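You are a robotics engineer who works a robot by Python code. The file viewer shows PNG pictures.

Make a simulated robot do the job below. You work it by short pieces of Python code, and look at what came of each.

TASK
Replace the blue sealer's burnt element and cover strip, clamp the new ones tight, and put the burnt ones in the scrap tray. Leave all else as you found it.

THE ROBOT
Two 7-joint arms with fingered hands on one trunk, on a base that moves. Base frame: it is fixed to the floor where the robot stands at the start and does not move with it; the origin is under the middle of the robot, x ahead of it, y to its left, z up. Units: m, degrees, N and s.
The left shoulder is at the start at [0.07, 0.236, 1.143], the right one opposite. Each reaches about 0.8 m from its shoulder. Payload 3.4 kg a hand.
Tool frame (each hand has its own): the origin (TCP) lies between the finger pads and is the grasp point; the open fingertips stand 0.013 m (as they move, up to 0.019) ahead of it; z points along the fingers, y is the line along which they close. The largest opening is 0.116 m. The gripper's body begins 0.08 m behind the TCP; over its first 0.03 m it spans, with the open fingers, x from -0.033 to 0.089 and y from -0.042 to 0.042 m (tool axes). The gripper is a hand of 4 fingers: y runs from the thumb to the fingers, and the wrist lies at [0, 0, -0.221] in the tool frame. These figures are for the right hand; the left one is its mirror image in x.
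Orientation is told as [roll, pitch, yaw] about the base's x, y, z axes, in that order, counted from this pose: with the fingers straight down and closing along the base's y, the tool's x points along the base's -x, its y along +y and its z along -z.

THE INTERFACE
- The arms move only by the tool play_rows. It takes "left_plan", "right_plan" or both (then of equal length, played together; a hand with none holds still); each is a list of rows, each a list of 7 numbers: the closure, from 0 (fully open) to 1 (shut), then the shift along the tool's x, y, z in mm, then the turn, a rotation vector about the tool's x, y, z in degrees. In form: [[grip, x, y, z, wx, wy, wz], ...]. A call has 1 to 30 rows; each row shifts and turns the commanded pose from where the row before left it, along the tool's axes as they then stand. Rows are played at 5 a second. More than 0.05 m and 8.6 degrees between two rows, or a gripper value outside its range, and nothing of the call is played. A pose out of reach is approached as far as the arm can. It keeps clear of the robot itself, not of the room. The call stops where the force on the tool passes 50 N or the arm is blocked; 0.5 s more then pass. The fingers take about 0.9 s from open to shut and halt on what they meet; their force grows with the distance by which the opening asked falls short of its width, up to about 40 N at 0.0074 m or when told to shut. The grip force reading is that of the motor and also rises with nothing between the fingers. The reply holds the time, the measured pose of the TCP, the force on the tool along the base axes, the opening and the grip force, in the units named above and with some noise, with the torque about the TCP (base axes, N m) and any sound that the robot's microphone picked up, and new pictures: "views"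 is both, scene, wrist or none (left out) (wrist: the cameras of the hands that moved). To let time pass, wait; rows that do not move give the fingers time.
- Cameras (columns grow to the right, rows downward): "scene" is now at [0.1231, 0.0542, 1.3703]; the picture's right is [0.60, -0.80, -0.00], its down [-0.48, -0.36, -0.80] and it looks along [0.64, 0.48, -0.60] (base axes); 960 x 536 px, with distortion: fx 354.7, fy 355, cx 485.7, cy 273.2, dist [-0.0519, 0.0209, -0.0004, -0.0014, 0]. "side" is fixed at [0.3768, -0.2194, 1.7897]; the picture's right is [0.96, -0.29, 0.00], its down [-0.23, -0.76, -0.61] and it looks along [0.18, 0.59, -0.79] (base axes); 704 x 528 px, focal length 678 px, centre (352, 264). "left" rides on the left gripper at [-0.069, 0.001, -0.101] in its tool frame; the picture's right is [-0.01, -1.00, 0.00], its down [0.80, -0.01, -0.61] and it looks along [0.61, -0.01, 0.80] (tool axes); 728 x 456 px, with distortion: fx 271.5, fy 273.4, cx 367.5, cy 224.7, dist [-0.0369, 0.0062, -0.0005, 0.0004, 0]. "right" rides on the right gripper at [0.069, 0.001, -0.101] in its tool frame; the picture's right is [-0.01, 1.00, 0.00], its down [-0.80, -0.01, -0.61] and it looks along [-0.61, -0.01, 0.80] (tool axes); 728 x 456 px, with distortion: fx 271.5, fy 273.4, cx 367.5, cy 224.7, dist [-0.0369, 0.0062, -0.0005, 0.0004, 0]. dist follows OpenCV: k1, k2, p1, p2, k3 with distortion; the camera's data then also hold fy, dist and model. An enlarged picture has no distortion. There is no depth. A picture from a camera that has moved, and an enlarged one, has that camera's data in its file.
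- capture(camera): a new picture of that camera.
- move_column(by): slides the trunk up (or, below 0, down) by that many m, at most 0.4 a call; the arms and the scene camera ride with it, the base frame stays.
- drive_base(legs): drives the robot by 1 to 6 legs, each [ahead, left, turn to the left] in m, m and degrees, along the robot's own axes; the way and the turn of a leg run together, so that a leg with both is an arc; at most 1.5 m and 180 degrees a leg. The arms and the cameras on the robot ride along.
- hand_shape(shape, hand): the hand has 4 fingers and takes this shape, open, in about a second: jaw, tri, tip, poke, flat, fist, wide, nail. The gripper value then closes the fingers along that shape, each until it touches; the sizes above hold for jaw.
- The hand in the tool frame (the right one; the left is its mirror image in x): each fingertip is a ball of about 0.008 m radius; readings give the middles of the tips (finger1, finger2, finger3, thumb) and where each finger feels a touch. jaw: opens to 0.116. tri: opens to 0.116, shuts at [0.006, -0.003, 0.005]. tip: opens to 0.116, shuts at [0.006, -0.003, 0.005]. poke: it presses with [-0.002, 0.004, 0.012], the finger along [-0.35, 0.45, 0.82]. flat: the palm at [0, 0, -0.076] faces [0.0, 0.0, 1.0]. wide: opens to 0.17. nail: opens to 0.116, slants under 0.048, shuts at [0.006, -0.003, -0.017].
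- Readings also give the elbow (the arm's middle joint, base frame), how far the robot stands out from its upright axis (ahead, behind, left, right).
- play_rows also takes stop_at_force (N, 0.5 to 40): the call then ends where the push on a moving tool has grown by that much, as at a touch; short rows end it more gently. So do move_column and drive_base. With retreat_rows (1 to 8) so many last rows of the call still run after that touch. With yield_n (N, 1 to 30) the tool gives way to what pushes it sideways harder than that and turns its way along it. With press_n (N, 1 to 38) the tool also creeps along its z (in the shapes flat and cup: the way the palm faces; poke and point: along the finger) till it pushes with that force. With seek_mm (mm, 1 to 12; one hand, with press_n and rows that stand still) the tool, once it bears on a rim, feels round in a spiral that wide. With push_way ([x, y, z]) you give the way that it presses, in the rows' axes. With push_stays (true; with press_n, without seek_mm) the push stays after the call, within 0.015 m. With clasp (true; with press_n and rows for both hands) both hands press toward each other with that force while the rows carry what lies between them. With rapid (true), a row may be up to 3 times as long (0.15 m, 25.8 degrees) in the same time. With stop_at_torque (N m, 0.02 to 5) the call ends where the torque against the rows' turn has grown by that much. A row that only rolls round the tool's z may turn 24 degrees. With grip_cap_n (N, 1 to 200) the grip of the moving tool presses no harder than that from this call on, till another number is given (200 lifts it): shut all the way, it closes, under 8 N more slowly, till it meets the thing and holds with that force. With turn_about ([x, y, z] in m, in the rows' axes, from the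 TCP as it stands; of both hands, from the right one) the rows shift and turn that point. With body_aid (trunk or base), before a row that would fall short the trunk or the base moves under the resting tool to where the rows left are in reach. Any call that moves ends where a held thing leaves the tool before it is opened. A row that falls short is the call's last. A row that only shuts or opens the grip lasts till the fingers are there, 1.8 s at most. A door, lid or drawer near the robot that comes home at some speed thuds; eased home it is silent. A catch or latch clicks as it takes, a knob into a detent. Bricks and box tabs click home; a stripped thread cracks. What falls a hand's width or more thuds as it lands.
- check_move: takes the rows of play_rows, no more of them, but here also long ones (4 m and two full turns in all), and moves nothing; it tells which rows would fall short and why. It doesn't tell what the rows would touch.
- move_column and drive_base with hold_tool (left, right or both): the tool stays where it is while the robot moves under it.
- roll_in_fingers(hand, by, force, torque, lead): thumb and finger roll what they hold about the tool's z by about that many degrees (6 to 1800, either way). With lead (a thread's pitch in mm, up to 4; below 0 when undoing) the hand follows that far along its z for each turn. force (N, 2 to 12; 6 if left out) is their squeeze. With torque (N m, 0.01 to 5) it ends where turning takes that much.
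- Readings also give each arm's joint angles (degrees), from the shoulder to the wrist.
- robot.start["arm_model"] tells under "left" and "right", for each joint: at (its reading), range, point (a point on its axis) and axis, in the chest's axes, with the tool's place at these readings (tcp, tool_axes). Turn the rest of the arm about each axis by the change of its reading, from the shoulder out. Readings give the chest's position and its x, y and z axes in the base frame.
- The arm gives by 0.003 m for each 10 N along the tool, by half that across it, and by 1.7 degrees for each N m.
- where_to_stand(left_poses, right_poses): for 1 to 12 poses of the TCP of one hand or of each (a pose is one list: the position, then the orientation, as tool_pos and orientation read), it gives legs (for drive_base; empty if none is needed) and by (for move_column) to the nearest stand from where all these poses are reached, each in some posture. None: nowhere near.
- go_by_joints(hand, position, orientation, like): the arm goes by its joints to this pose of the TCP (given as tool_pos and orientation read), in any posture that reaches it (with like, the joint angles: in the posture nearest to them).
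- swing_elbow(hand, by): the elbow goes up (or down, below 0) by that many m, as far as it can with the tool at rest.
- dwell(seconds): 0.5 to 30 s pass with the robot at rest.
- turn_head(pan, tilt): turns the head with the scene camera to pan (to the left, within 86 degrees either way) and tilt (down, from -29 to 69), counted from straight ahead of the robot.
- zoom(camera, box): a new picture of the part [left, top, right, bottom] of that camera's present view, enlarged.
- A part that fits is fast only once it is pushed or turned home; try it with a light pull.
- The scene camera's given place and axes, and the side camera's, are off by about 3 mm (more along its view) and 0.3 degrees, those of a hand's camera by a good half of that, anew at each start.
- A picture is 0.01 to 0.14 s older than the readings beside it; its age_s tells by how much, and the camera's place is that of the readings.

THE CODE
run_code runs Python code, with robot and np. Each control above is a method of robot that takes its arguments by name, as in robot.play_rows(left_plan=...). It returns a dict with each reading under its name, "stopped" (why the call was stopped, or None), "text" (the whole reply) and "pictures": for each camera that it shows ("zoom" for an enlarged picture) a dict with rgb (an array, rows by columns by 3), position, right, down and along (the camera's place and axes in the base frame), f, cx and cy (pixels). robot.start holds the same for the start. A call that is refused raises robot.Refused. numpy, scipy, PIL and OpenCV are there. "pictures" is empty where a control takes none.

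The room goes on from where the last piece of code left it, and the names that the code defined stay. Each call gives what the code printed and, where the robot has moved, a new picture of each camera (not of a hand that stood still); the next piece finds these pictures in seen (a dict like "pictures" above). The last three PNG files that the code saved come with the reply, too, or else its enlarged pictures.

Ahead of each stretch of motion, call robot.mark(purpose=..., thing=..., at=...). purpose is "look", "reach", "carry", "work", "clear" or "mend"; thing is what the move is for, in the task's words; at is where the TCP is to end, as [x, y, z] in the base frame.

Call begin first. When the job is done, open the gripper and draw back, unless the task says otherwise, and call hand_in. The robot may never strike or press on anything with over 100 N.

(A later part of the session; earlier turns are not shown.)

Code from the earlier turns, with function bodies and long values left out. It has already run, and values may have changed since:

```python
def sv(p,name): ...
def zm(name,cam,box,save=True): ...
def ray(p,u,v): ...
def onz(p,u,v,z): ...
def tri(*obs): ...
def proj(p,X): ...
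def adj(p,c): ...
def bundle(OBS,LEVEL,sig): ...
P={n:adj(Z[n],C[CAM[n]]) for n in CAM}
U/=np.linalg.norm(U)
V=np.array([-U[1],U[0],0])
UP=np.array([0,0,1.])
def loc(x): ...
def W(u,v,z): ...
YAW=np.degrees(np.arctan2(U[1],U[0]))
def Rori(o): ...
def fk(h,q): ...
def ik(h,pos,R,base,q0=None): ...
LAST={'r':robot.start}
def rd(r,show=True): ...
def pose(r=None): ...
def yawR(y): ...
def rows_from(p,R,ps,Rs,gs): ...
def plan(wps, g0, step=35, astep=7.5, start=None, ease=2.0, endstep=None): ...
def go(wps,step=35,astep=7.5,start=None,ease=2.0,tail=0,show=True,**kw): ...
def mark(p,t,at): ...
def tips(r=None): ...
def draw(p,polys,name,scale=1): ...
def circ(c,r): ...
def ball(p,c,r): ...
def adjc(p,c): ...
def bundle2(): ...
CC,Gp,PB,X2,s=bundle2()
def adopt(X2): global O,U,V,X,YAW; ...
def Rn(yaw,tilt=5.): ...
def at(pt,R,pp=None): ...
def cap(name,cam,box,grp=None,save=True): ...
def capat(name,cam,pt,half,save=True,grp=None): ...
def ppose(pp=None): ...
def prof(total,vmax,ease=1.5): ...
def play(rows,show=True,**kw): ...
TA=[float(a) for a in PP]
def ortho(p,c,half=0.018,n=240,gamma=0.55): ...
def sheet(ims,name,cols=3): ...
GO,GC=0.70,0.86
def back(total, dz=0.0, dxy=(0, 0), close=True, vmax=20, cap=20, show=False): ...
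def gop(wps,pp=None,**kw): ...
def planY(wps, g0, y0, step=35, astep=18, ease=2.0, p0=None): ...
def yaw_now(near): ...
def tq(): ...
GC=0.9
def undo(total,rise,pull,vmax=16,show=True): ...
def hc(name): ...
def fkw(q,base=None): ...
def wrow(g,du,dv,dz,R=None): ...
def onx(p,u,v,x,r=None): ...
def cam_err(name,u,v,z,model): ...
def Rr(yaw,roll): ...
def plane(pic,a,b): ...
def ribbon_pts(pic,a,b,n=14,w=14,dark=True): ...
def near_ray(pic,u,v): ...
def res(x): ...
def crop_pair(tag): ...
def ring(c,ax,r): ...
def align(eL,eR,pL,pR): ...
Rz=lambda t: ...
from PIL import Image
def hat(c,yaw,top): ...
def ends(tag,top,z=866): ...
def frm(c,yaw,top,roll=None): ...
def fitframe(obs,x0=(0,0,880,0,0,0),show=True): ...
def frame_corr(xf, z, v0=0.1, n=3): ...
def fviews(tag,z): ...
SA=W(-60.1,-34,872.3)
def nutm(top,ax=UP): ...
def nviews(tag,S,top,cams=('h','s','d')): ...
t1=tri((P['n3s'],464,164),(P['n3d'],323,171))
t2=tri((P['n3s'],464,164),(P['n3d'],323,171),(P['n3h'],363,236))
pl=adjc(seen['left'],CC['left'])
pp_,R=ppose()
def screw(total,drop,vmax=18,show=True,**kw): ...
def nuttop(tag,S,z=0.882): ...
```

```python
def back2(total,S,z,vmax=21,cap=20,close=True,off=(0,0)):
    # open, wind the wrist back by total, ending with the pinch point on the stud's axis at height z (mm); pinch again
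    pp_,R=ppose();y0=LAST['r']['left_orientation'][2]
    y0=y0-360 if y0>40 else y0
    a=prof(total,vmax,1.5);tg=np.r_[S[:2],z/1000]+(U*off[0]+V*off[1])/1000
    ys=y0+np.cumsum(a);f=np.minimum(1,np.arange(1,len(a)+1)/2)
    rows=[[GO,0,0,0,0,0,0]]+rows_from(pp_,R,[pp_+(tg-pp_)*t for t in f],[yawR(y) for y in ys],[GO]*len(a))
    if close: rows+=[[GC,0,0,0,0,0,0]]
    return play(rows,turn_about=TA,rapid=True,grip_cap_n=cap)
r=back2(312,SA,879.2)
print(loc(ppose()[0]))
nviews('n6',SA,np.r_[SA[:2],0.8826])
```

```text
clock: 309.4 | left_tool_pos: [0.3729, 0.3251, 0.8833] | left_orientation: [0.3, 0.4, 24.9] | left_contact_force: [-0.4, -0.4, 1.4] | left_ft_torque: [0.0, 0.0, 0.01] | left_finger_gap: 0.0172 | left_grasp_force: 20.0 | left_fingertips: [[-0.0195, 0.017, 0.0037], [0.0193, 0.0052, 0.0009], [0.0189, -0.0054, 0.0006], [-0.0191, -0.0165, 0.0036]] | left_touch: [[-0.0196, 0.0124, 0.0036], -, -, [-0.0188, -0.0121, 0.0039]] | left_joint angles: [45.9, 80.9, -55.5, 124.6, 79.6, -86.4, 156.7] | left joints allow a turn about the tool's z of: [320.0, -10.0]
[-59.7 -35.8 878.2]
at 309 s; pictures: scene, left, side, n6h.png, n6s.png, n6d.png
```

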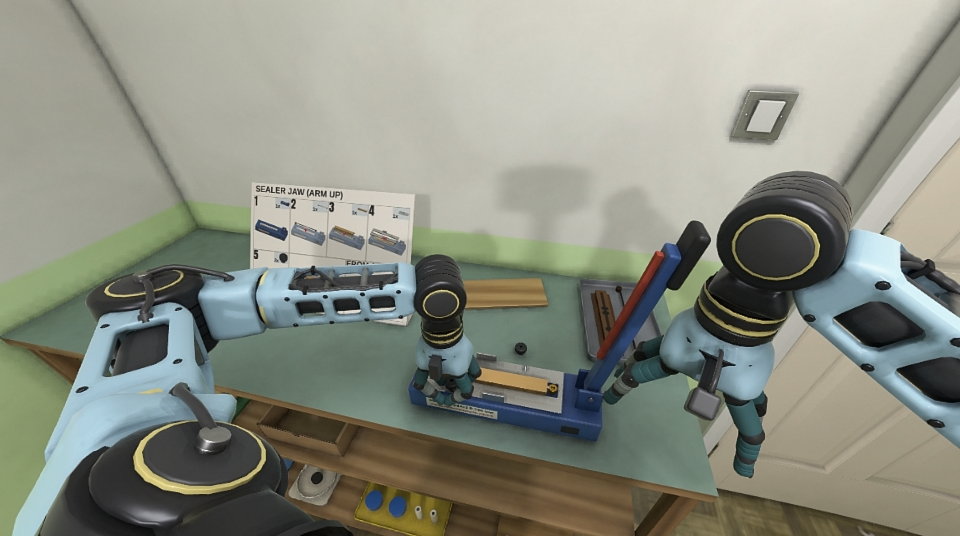

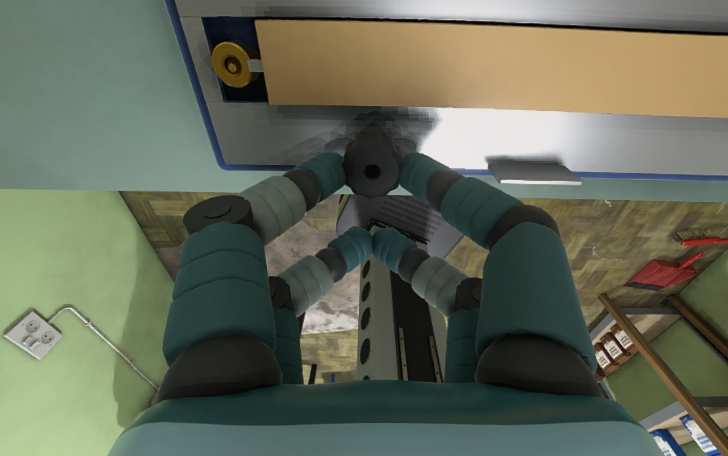

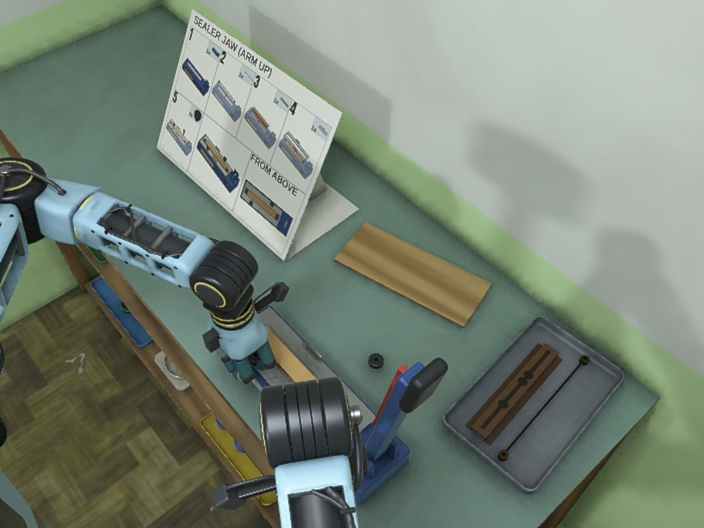

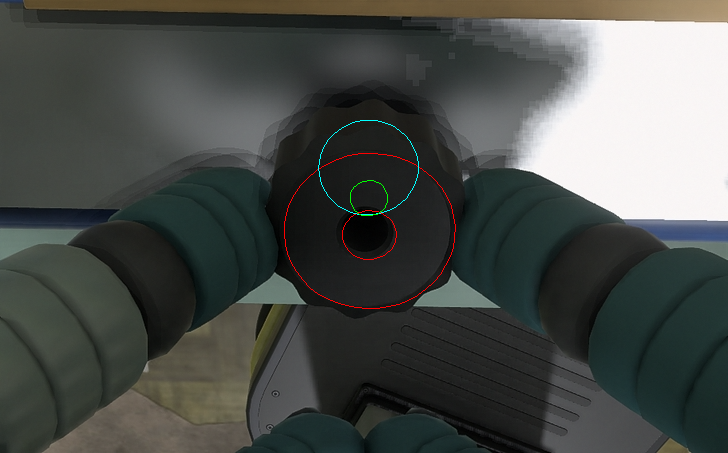

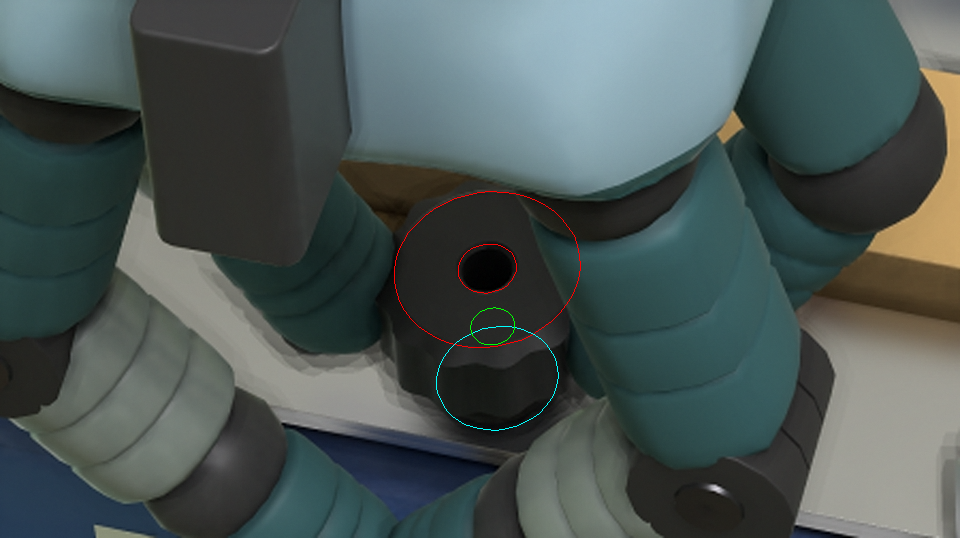

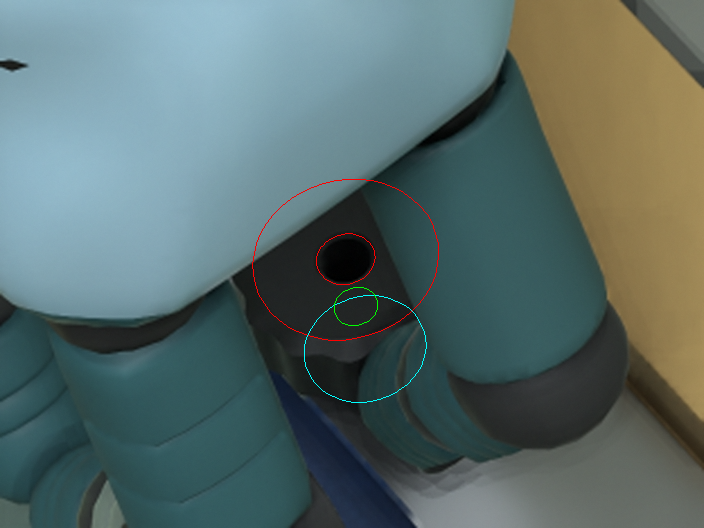

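```python
for z in(878.9,878.3):
    r=screw(312,0.7,vmax=19);print(loc(ppose()[0]));tq()
    if r['stopped'] or np.linalg.norm(r['left_contact_force'])>9: break
    r=back2(312,SA,z);print(loc(ppose()[0]))
    if r['stopped']: break
nviews('n7',SA,np.r_[SA[:2],0.8812])
```

```text
clock: 313.7 | left_tool_pos: [0.3867, 0.315, 0.8821] | left_orientation: [0.1, 0.3, 73.1] | left_contact_force: [1.5, -1.2, -0.5] | left_ft_torque: [-0.01, -0.01, 0.02] | left_finger_gap: 0.0176 | left_grasp_force: 20.3 | left_fingertips: [[-0.0195, 0.017, 0.0037], [0.0193, 0.0052, 0.0009], [0.0194, -0.0049, -0.0003], [-0.0191, -0.0165, 0.0036]] | left_touch: [[-0.019, 0.0123, 0.0041], -, -, [-0.0178, -0.0123, 0.0033]] | left_joint angles: [52.1, 77.9, -61.7, 122.4, 79.1, -86.4, -154.1] | left joints allow a turn about the tool's z of: [10.0, -320.0]
[-58.9 -33.8 877. ]
torque about nut 0.054
clock: 319.2 | left_tool_pos: [0.3731, 0.3255, 0.8834] | left_orientation: [0.2, 0.2, 24.8] | left_contact_force: [-0.1, 0.9, -0.3] | left_ft_torque: [-0.02, -0.01, 0.06] | left_finger_gap: 0.0197 | left_grasp_force: 16.8 | left_fingertips: [[-0.0189, 0.0179, 0.0045], [0.0197, 0.0122, 0.0038], [0.019, -0.0123, 0.0039], [-0.0183, -0.0199, 0.0046]] | left_touch: [[-0.0187, 0.0105, 0.0051], -, -, [-0.0186, -0.0128, 0.0052]] | left_joint angles: [47.3, 81.5, -57.2, 124.8, 79.8, -85.6, 156.4] | left joints allow a turn about the tool's z of: [320.0, -10.0]
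[-60.  -35.4 878.3]
clock: 324.1 | left_tool_pos: [0.3855, 0.314, 0.8838] | left_orientation: [0.0, 0.0, 72.7] | left_contact_force: [1.9, -2.0, -1.2] | left_ft_torque: [-0.1, 0.01, -0.01] | left_finger_gap: 0.0188 | left_grasp_force: 20.2 | left_fingertips: [[-0.0193, 0.0159, 0.0041], [0.0193, 0.005, 0.0011], [0.019, -0.0053, 0.0016], [-0.0186, -0.0181, 0.0025]] | left_touch: [[-0.0197, 0.0113, 0.0037], -, -, [-0.0179, -0.0133, 0.0028]] | left_joint angles: [51.6, 78.1, -60.5, 123.1, 79.2, -87.1, -154.2] | left joints allow a turn about the tool's z of: [10.0, -320.0]
[-58.4 -35.2 878.8]
torque about nut 0.036
clock: 329.6 | left_tool_pos: [0.3722, 0.3279, 0.8839] | left_orientation: [0.3, 0.0, 24.8] | left_contact_force: [0.8, -1.7, -0.5] | left_ft_torque: [-0.02, 0.02, -0.01] | left_finger_gap: 0.0187 | left_grasp_force: 20.1 | left_fingertips: [[-0.0189, 0.0149, 0.0043], [0.0192, 0.0056, 0.0007], [0.0186, -0.0051, -0.0001], [-0.0191, -0.0184, 0.0036]] | left_touch: [[-0.0192, 0.0103, 0.0041], -, -, [-0.0182, -0.0141, 0.0048]] | left_joint angles: [43.5, 81.3, -53.3, 124.8, 79.3, -86.1, 156.2] | left joints allow a turn about the tool's z of: [320.0, -10.0]
[-62.5 -35.2 878.9]
at 330 s; pictures: scene, side, n7h.png, n7s.png, n7d.png
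```

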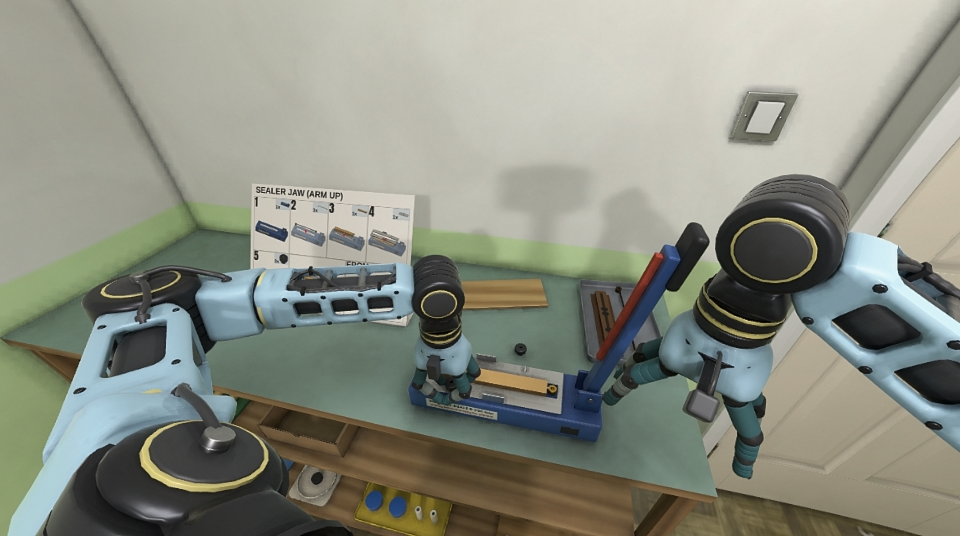

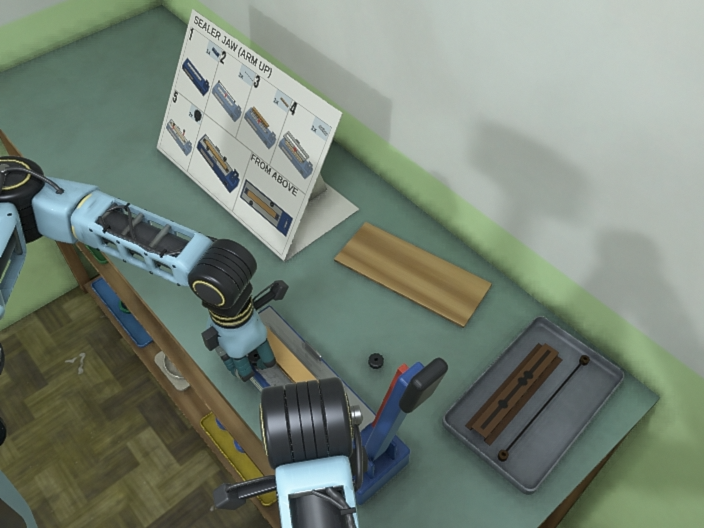

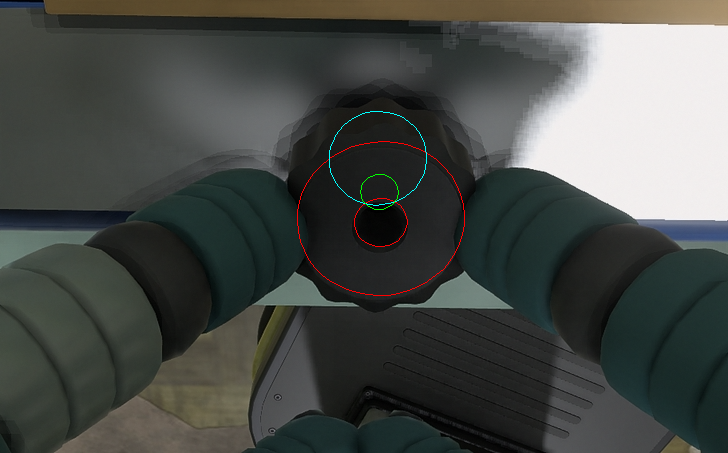

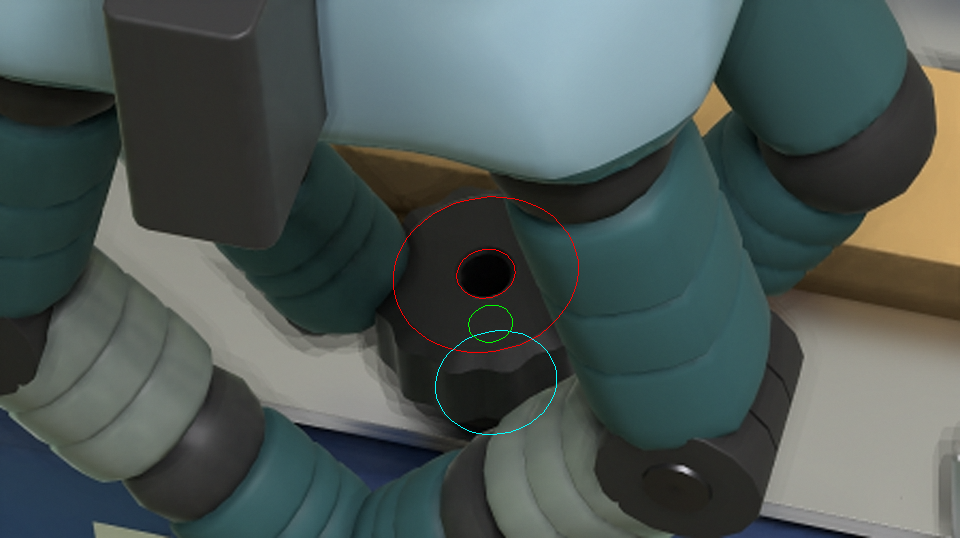

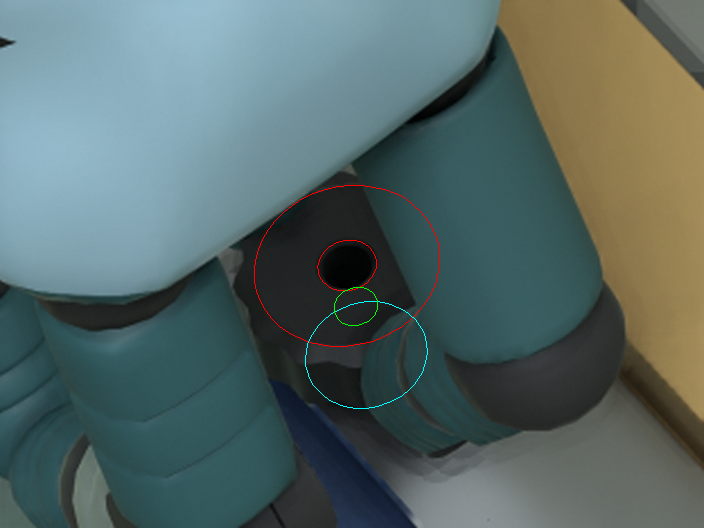

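```python
def screw2(total,S,drop,vmax=18,gain=0.8,show=True,**kw):
    pp_,R=ppose();y0=LAST['r']['left_orientation'][2];y0=y0-360 if y0>40 else y0
    a=prof(total,vmax,1.5);c=np.cumsum(a);d=gain*np.r_[(S-pp_)[:2],0];f=np.minimum(1,np.arange(1,len(a)+1)/3)
    rows=rows_from(pp_,R,[pp_+d*t-UP*drop*x/total/1000 for t,x in zip(f,c)],[yawR(y0-x) for x in c],[GC]*len(a))
    return play(rows,turn_about=TA,rapid=True,show=show,**kw)
try:
    r=screw2(312,SA,1.3,vmax=16,stop_at_torque=0.2)
    print(loc(ppose()[0]));tq()
    nviews('n8',SA,np.r_[SA[:2],0.8805])
except robot.Refused as e: print('refused',e)
```

```text
clock: 334.4 | left_tool_pos: [0.3854, 0.3161, 0.8834] | left_orientation: [0.3, 0.1, 72.7] | left_contact_force: [-1.7, -2.1, 1.2] | left_ft_torque: [0.02, 0.06, 0.04] | left_finger_gap: 0.018 | left_grasp_force: 20.4 | left_fingertips: [[-0.0184, 0.0162, 0.004], [0.0192, 0.0056, 0.0007], [0.0186, -0.0051, -0.0001], [-0.0193, -0.018, 0.0041]] | left_touch: [[-0.0187, 0.0111, 0.0029], -, -, [-0.0179, -0.0133, 0.0044]] | left_joint angles: [52.0, 77.8, -61.6, 122.2, 79.0, -86.6, -154.9] | left joints allow a turn about the tool's z of: [10.0, -320.0]
[-60.4 -34.4 878.4]
torque about nut 0.021
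at 334 s; pictures: scene, left, side, n8h.png, n8s.png, n8d.png
```

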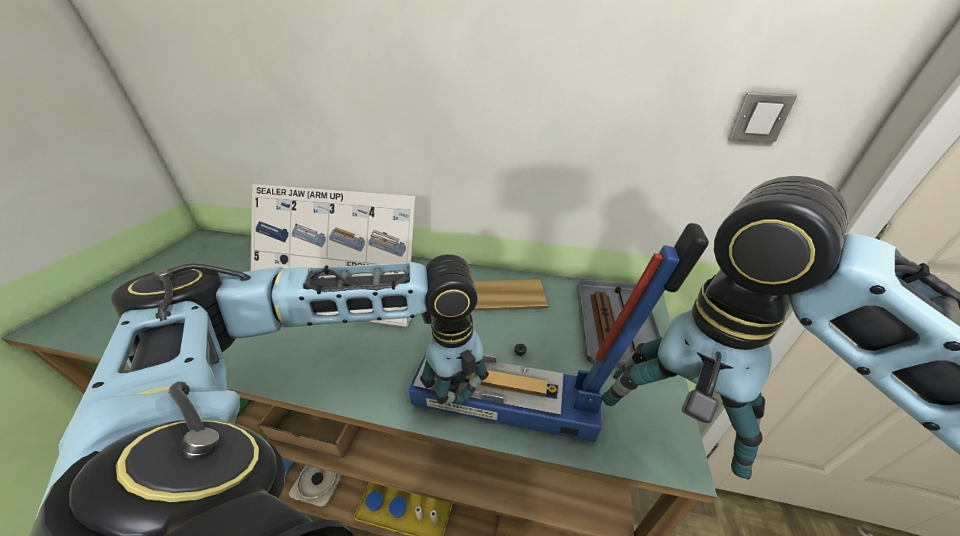

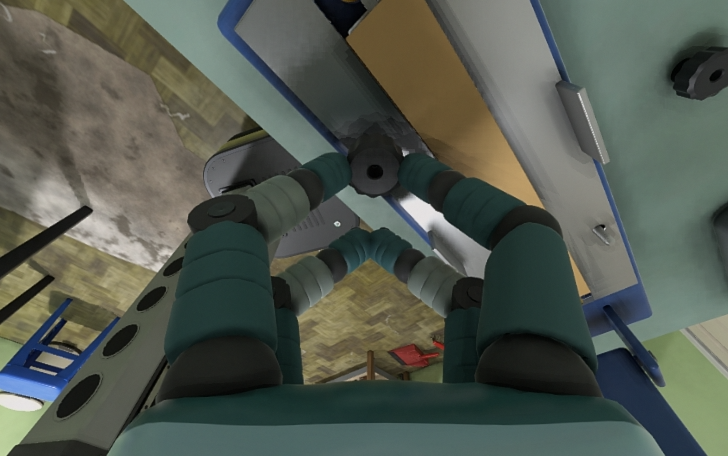

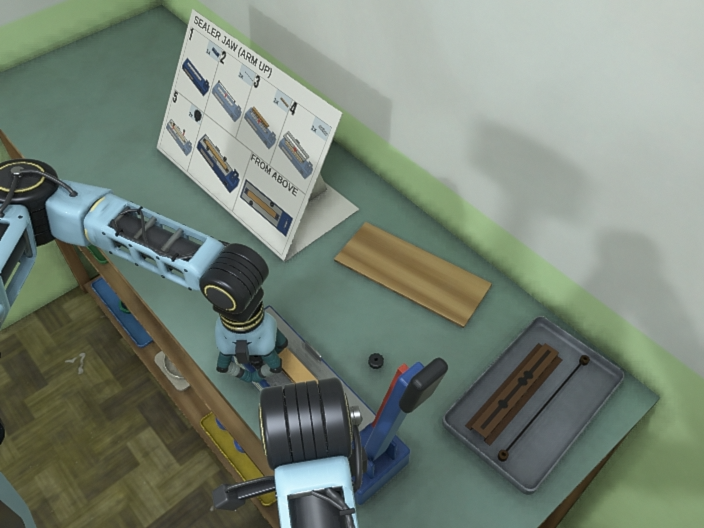

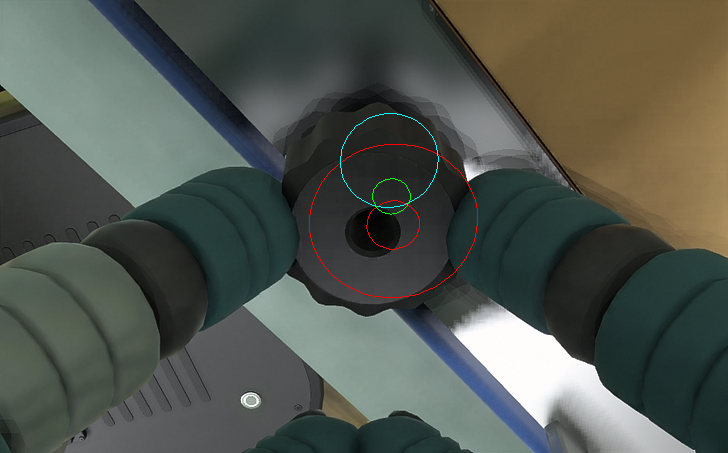

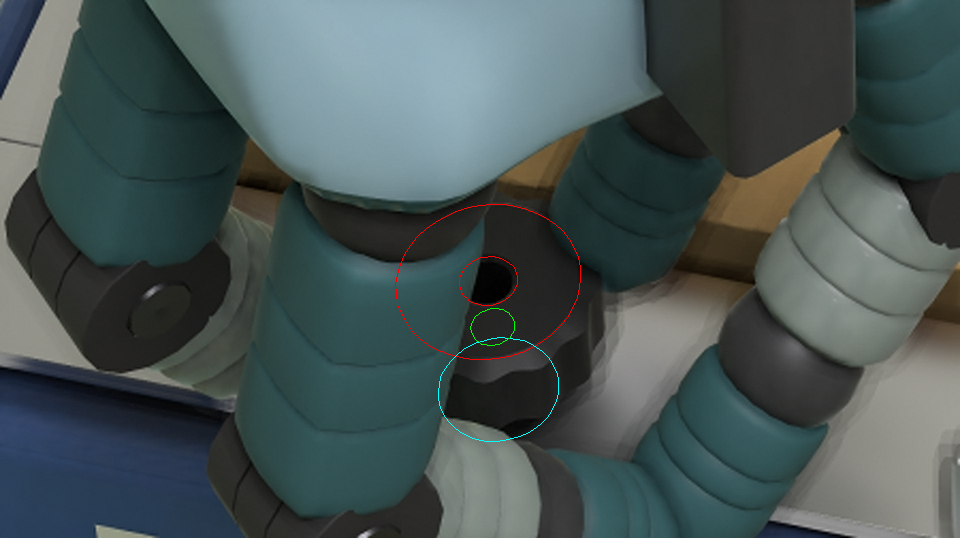

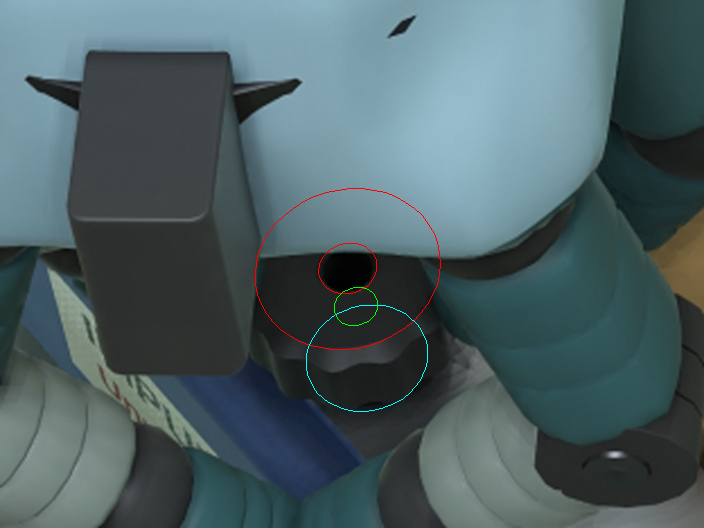

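```python
r=back2(312,SA,877.2,cap=22);print(loc(ppose()[0]));tq()
hc('n9h0')
r=screw2(240,SA,0.3,vmax=8.6,gain=0.5,stop_at_torque=0.18)
print(loc(ppose()[0]));tq()
nviews('n9',SA,np.r_[SA[:2],0.8804])
```

```text
clock: 340.8 | left_tool_pos: [0.3742, 0.3268, 0.8803] | left_orientation: [0.1, 0.0, 24.9] | left_contact_force: [0.1, -0.6, -0.2] | left_ft_torque: [0.02, 0.07, 0.03] | left_finger_gap: 0.0188 | left_grasp_force: 22.3 | left_fingertips: [[-0.0191, 0.0172, 0.0045], [0.0188, 0.0052, -0.0003], [0.0186, -0.0051, -0.0001], [-0.0196, -0.0156, 0.0046]] | left_touch: [[-0.0191, 0.0132, 0.0043], -, -, [-0.0182, -0.0116, 0.0049]] | left_joint angles: [43.2, 80.7, -53.4, 124.3, 78.7, -85.8, 156.4] | left joints allow a turn about the tool's z of: [320.0, -10.0]
[-60.7 -33.8 875.3]
torque about nut 0.041
clock: 347.4 | left_tool_pos: [0.4082, 0.3236, 0.8811] | left_orientation: [0.0, 0.3, 144.9] | left_contact_force: [-3.6, -0.7, -0.9] | left_ft_torque: [-0.01, -0.02, 0.11] | left_finger_gap: 0.0181 | left_grasp_force: 21.9 | left_fingertips: [[-0.0191, 0.0172, 0.0045], [0.0188, 0.0052, -0.0003], [0.0186, -0.0051, -0.0001], [-0.019, -0.0166, 0.0041]] | left_touch: [[-0.0202, 0.0112, 0.0042], -, -, [-0.0192, -0.0117, 0.0042]] | left_joint angles: [50.3, 74.4, -58.4, 117.0, 77.9, -88.0, -85.5] | left joints allow a turn about the tool's z of: [80.0, -260.0]
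[-59.9 -32.8 876. ]
torque about nut 0.06
at 347 s; pictures: scene, left, side, n9h.png, n9s.png, n9d.png
```

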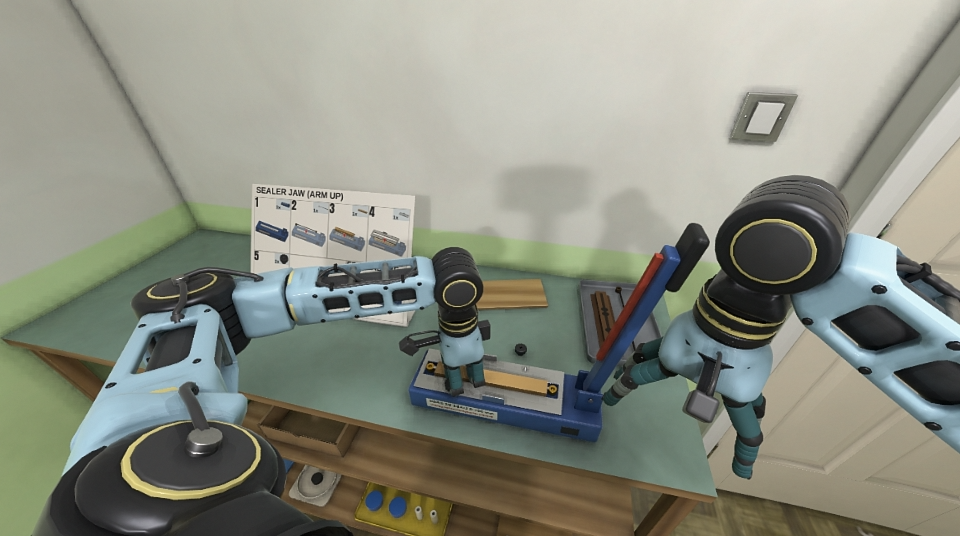

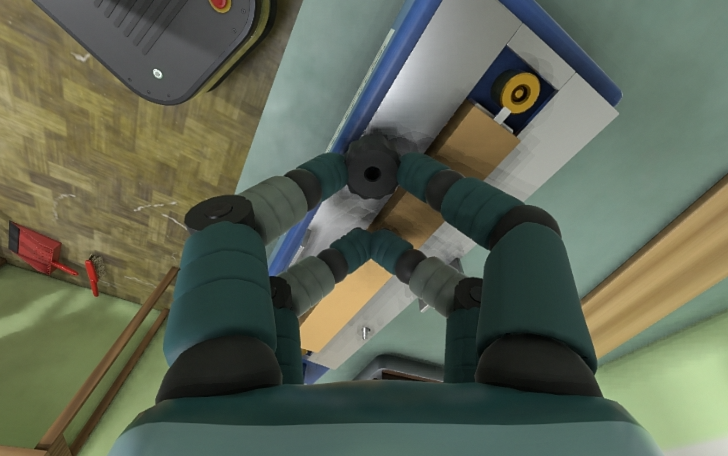

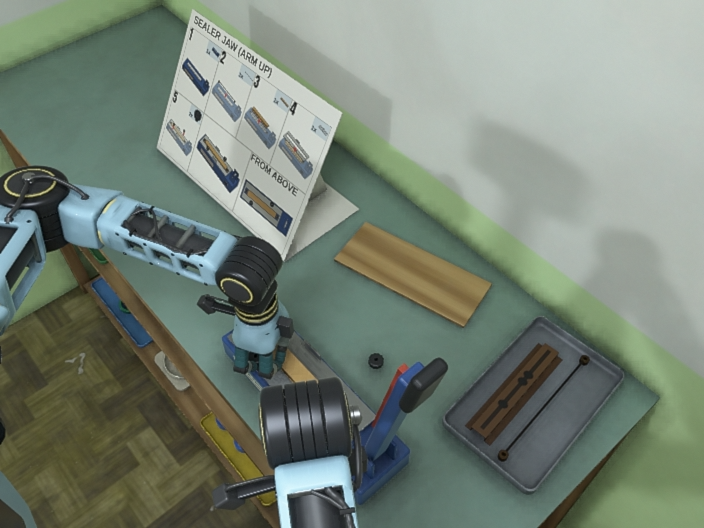

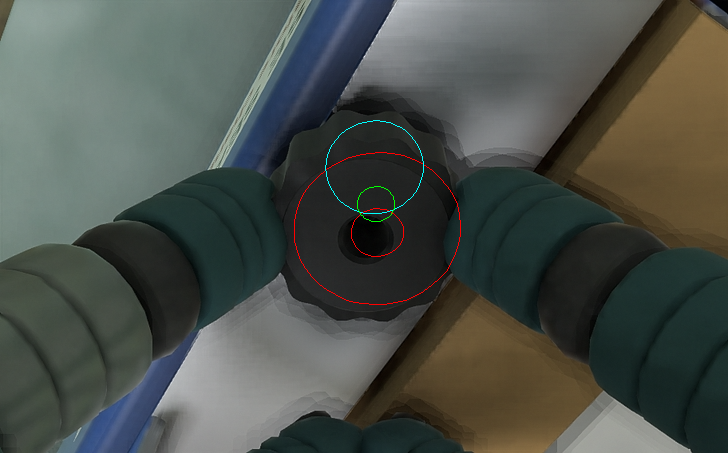

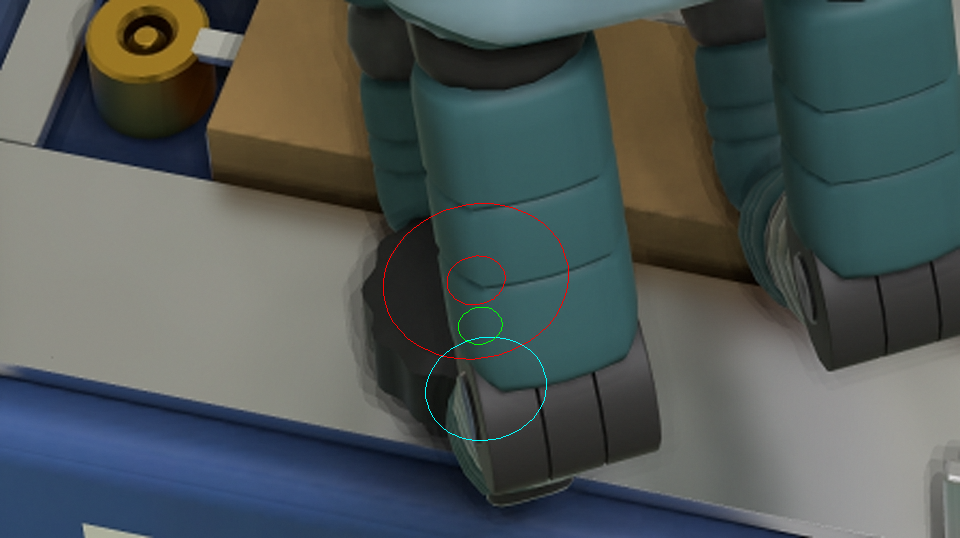

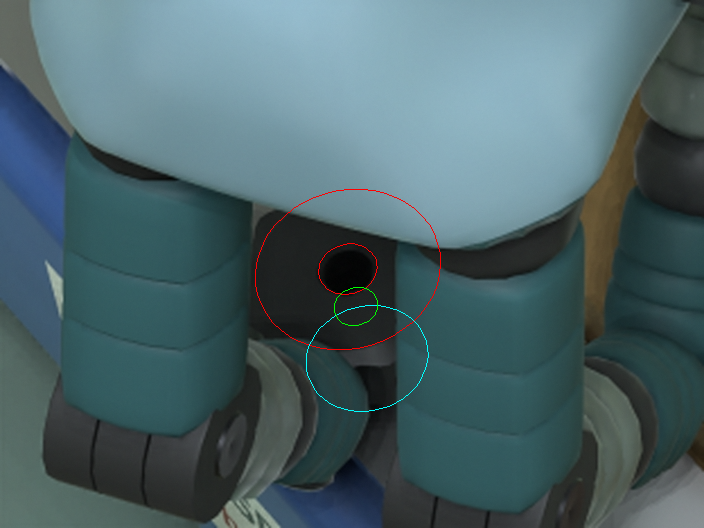

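```python
def gam(im,g=0.5): return (255*(im/255.)**g).astype('u1')
sheet([gam(P[n]['rgb'][60:360,220:520]) for n in('n4h','n5h','n7h','n8h','n9h0','n9h')],'cmp.png',3)
print(LAST['r']['text'])
```

```text
clock: 347.4
left_tool_pos: [0.4082, 0.3236, 0.8811]
left_orientation: [0.0, 0.3, 144.9]
left_contact_force: [-3.6, -0.7, -0.9]
left_ft_torque: [-0.01, -0.02, 0.11]
left_finger_gap: 0.0181
left_grasp_force: 21.9
left_shape: tip
left_fingertips: [[-0.0191, 0.0172, 0.0045], [0.0188, 0.0052, -0.0003], [0.0186, -0.0051, -0.0001], [-0.019, -0.0166, 0.0041]]
left_touch: [[-0.0202, 0.0112, 0.0042], -, -, [-0.0192, -0.0117, 0.0042]]
left_joint angles: [50.3, 74.4, -58.4, 117.0, 77.9, -88.0, -85.5]
left_elbow: [0.1553, 0.4935, 1.1183]
right_tool_pos: [0.4117, 0.0219, 1.0573]
right_orientation: [0.0, 0.2, 0.3]
right_contact_force: [0.5, 0.0, 0.9]
right_ft_torque: [-0.02, -0.03, 0.02]
right_finger_gap: 0.1157
right_grasp_force: 0.1
right_shape: jaw
right_fingertips: [[0.0193, 0.0658, 0.0048], [-0.0201, 0.0661, 0.0044], [-0.0193, -0.0659, 0.0049], [0.0189, -0.0658, 0.0048]]
right_joint angles: [84.1, 8.9, -64.5, 93.8, 85.3, -114.9, -7.4]
right_elbow: [0.3473, -0.249, 1.1538]
left joints allow a turn about the tool's z of: [80.0, -260.0]
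trunk travel left (down, up): [-0.677, 0.263]
robot x, y, heading: [-0.001, -0.0034, 0.4]
stands out: [0.46, 0.263, 0.565, 0.315]
chest position: [0.0053, 0.0022, 1.1688]
chest axes: [[1.0, 0.0047, -0.0021], [-0.0047, 1.0, -0.0014], [0.0021, 0.0014, 1.0]]
head pan, tilt: [36.8, 36.4]
at 347 s; pictures: cmp.png
```

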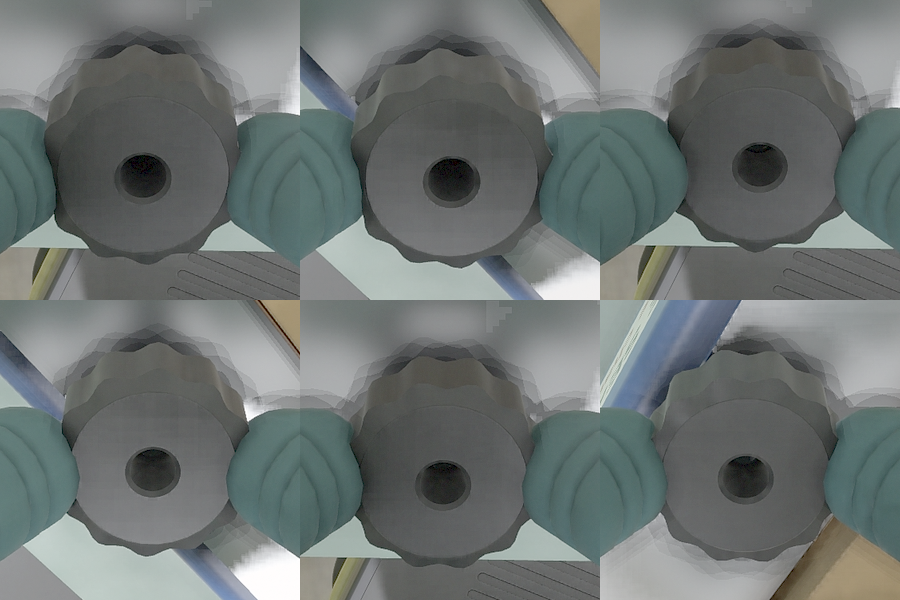

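```python
def screw3(total,vmax=6,hold=2,**kw):
    a=prof(total,vmax,1.0);rows=[[GC,0,0,0,0,0,x] for x in a]+[[GC,0,0,0,0,0,0]]*hold
    return play(rows,turn_about=TA,**kw)
r=screw3(70,stop_at_torque=0.15)
print(loc(ppose()[0]));tq()
nviews('n10',SA,np.r_[SA[:2],0.8804],cams=('h','d'))
```

```text
clock: 351.1 | left_tool_pos: [0.3873, 0.3157, 0.8816] | left_orientation: [-0.2, 0.1, 75.4] | left_contact_force: [-2.2, -0.4, -0.3] | left_mean force: [-1.93, -0.68, -0.19] | left_ft_torque: [-0.02, 0.05, 0.13] | left_finger_gap: 0.0175 | left_grasp_force: 22.3 | left_fingertips: [[-0.0191, 0.0172, 0.0045], [0.0188, 0.0052, -0.0003], [0.0186, -0.0051, -0.0001], [-0.019, -0.0166, 0.0041]] | left_touch: [[-0.0184, 0.0126, 0.0035], -, -, [-0.0179, -0.0121, 0.0043]] | left_joint angles: [49.3, 77.4, -58.9, 122.2, 78.1, -86.7, -152.1] | left joints allow a turn about the tool's z of: [20.0, -320.0]
[-59.8 -33.5 876.6]
torque about nut 0.098
at 351 s; pictures: scene, left, side, n10h.png, n10d.png
```

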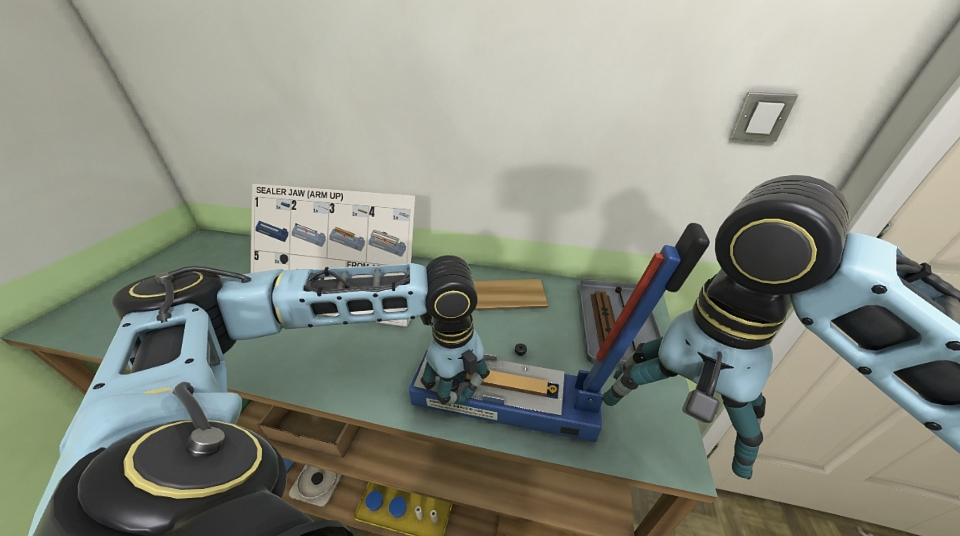

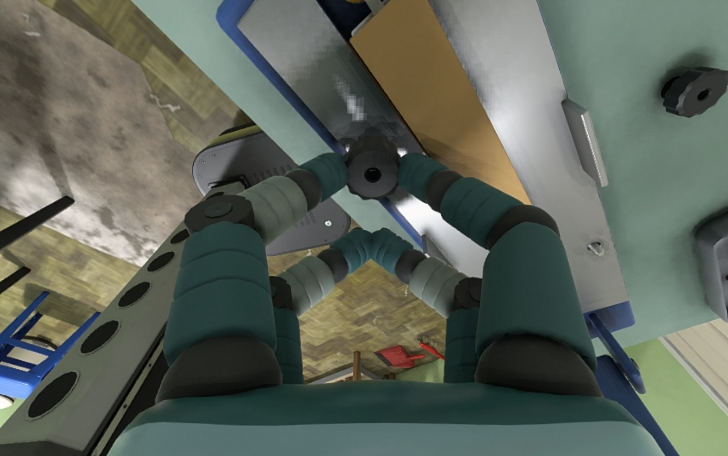

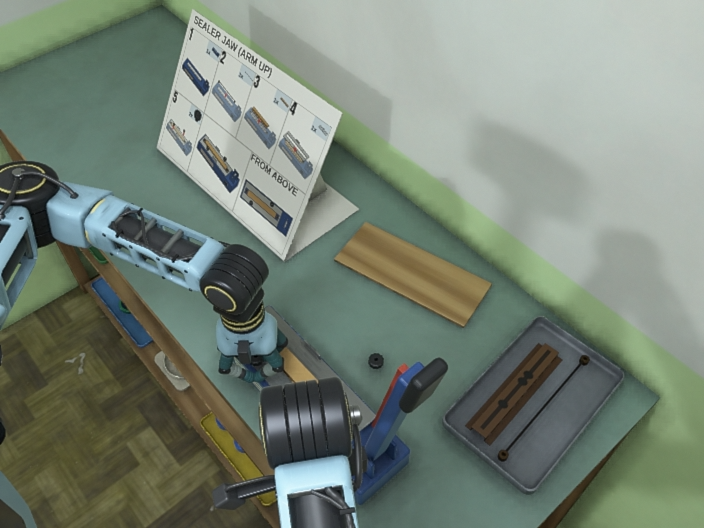

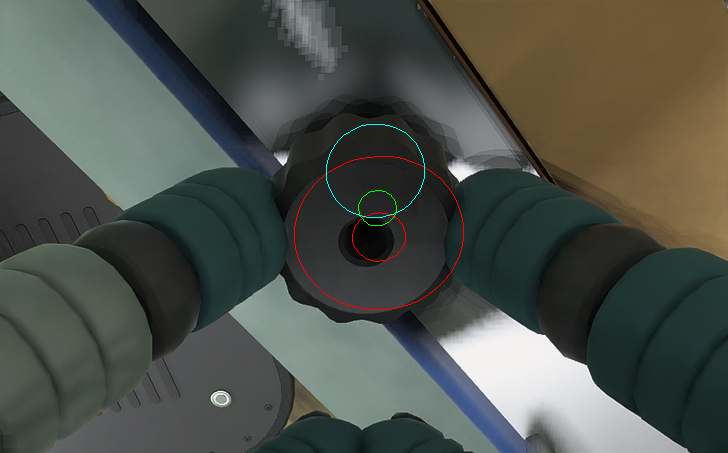

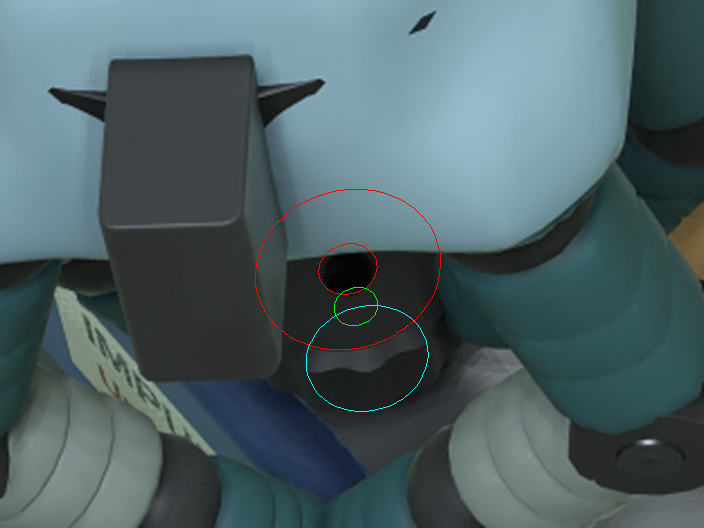

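```python
capat('f8R','scene',W(75,0,862),60,save=False);capat('f8L','scene',W(-110,0,862),35,save=False);cap('f8h','left',[480,60,680,340],save=False);capat('f8d','side',W(30,40,862),60,save=False)
for n in('R','h','d'): draw(P['f8'+n],frm(W(-0.3,0.2,0),YAW,859.8),'f8'+n+'.png')
```

```text
at 351 s; pictures: f8R.png, f8h.png, f8d.png
```

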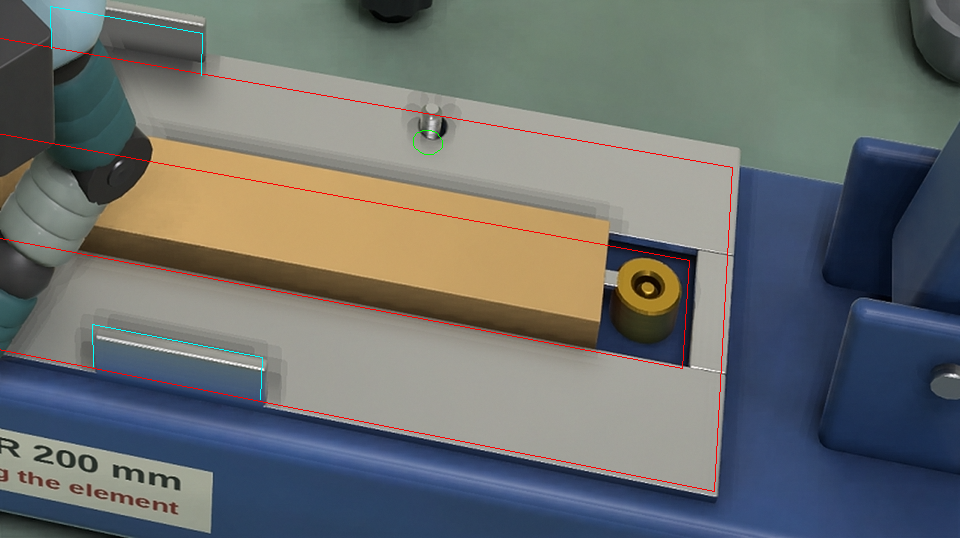

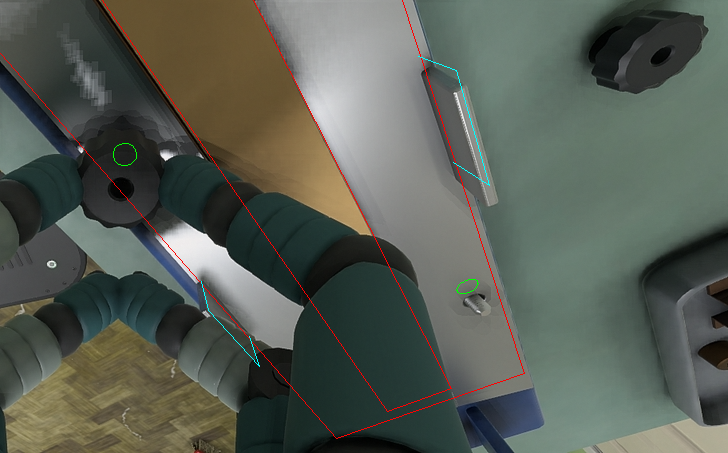

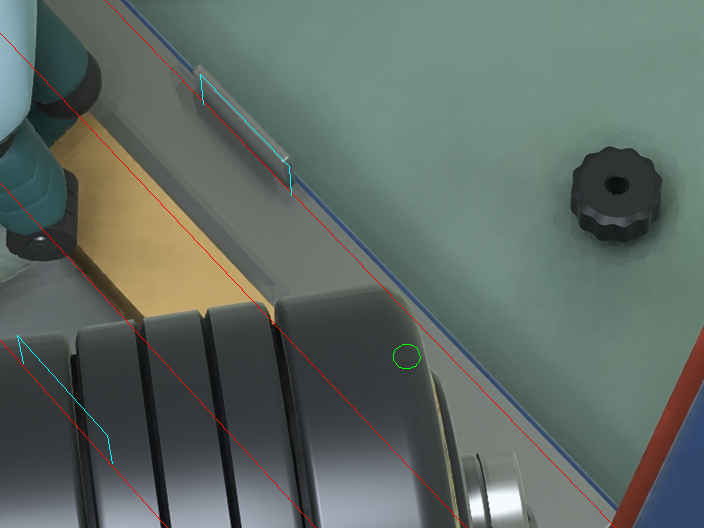

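```python
obs=[('f8R',(740,149),(131.2,42.6,0)),('f8R',(717,493),(131.2,-42.6,0)),('f8R',(697,250),(122.7,14.4,0)),('f8R',(690,367),(122.7,-14.4,0)),('f8R',(432.5,127),(60.15,34.1,0)),('f8R',(734,255),(131.2,14.4,0)),('f8R',(725,372),(131.2,-14.4,0))]
Image.fromarray(P['f8L']['rgb']).save('f8L.png')
xf,fp=fitframe(obs,x0=(0,0,860,0,0,0));print(loc(fp((60.15,34.1,0))),loc(fp((-60.15,-34.1,0))))
```

```text
[  0.61   0.72 861.51   5.6   -0.3    0.02] res [ 0.2  0.1  0.3  0.3 -0.3 -0.2 -0.7 -0.5  0.2  0.1 -0.   0.2  0.3  0.1]
[ 60.7  34.7 865.2] [-59.5 -33.2 857.9]
at 351 s; pictures: f8L.png
```

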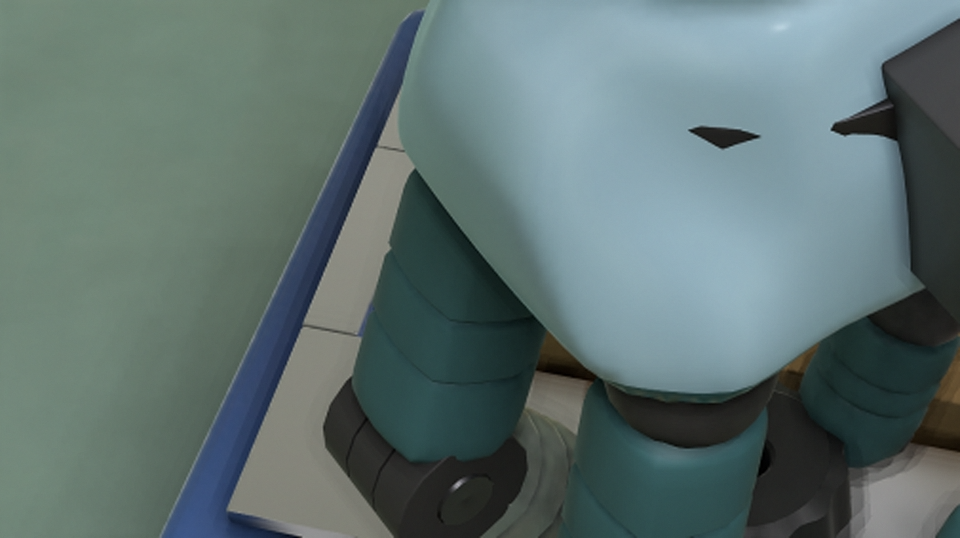

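```python
mark('mend','clamp nut',at(ppose()[0],yawR(-94)))
a=prof(190,16,1.5)
r=play([[GC,0,0,-0.6*x/190,0,0,-x] for x in a],turn_about=TA,rapid=True)
print(loc(ppose()[0]));tq()
capat('f9R','scene',W(75,0,862),60,save=False);capat('f9d','side',W(30,40,862),60,save=False);hc('f9h')
for n in('R','d'): draw(P['f9'+n],frm(W(-0.3,0.2,0),YAW,859.8),'f9'+n+'.png')
```

```text
clock: 355.1 | left_tool_pos: [0.3938, 0.3528, 0.8821] | left_orientation: [0.1, -0.3, -95.1] | left_contact_force: [-1.9, 0.7, 0.9] | left_ft_torque: [-0.01, -0.01, -0.08] | left_finger_gap: 0.0175 | left_grasp_force: 22.5 | left_fingertips: [[-0.0191, 0.0172, 0.0045], [0.0188, 0.0052, -0.0003], [0.0186, -0.0051, -0.0001], [-0.0177, -0.0169, 0.0037]] | left_touch: [[-0.0199, 0.0122, 0.0034], -, -, [-0.018, -0.0122, 0.0039]] | left_joint angles: [44.3, 80.8, -53.3, 118.1, 80.1, -85.2, 30.1] | left joints allow a turn about the tool's z of: [200.0, -140.0]
[-59.6 -33.6 877.2]
torque about nut -0.043
at 355 s; pictures: scene, left, side, f9h.png, f9R.png, f9d.png
```

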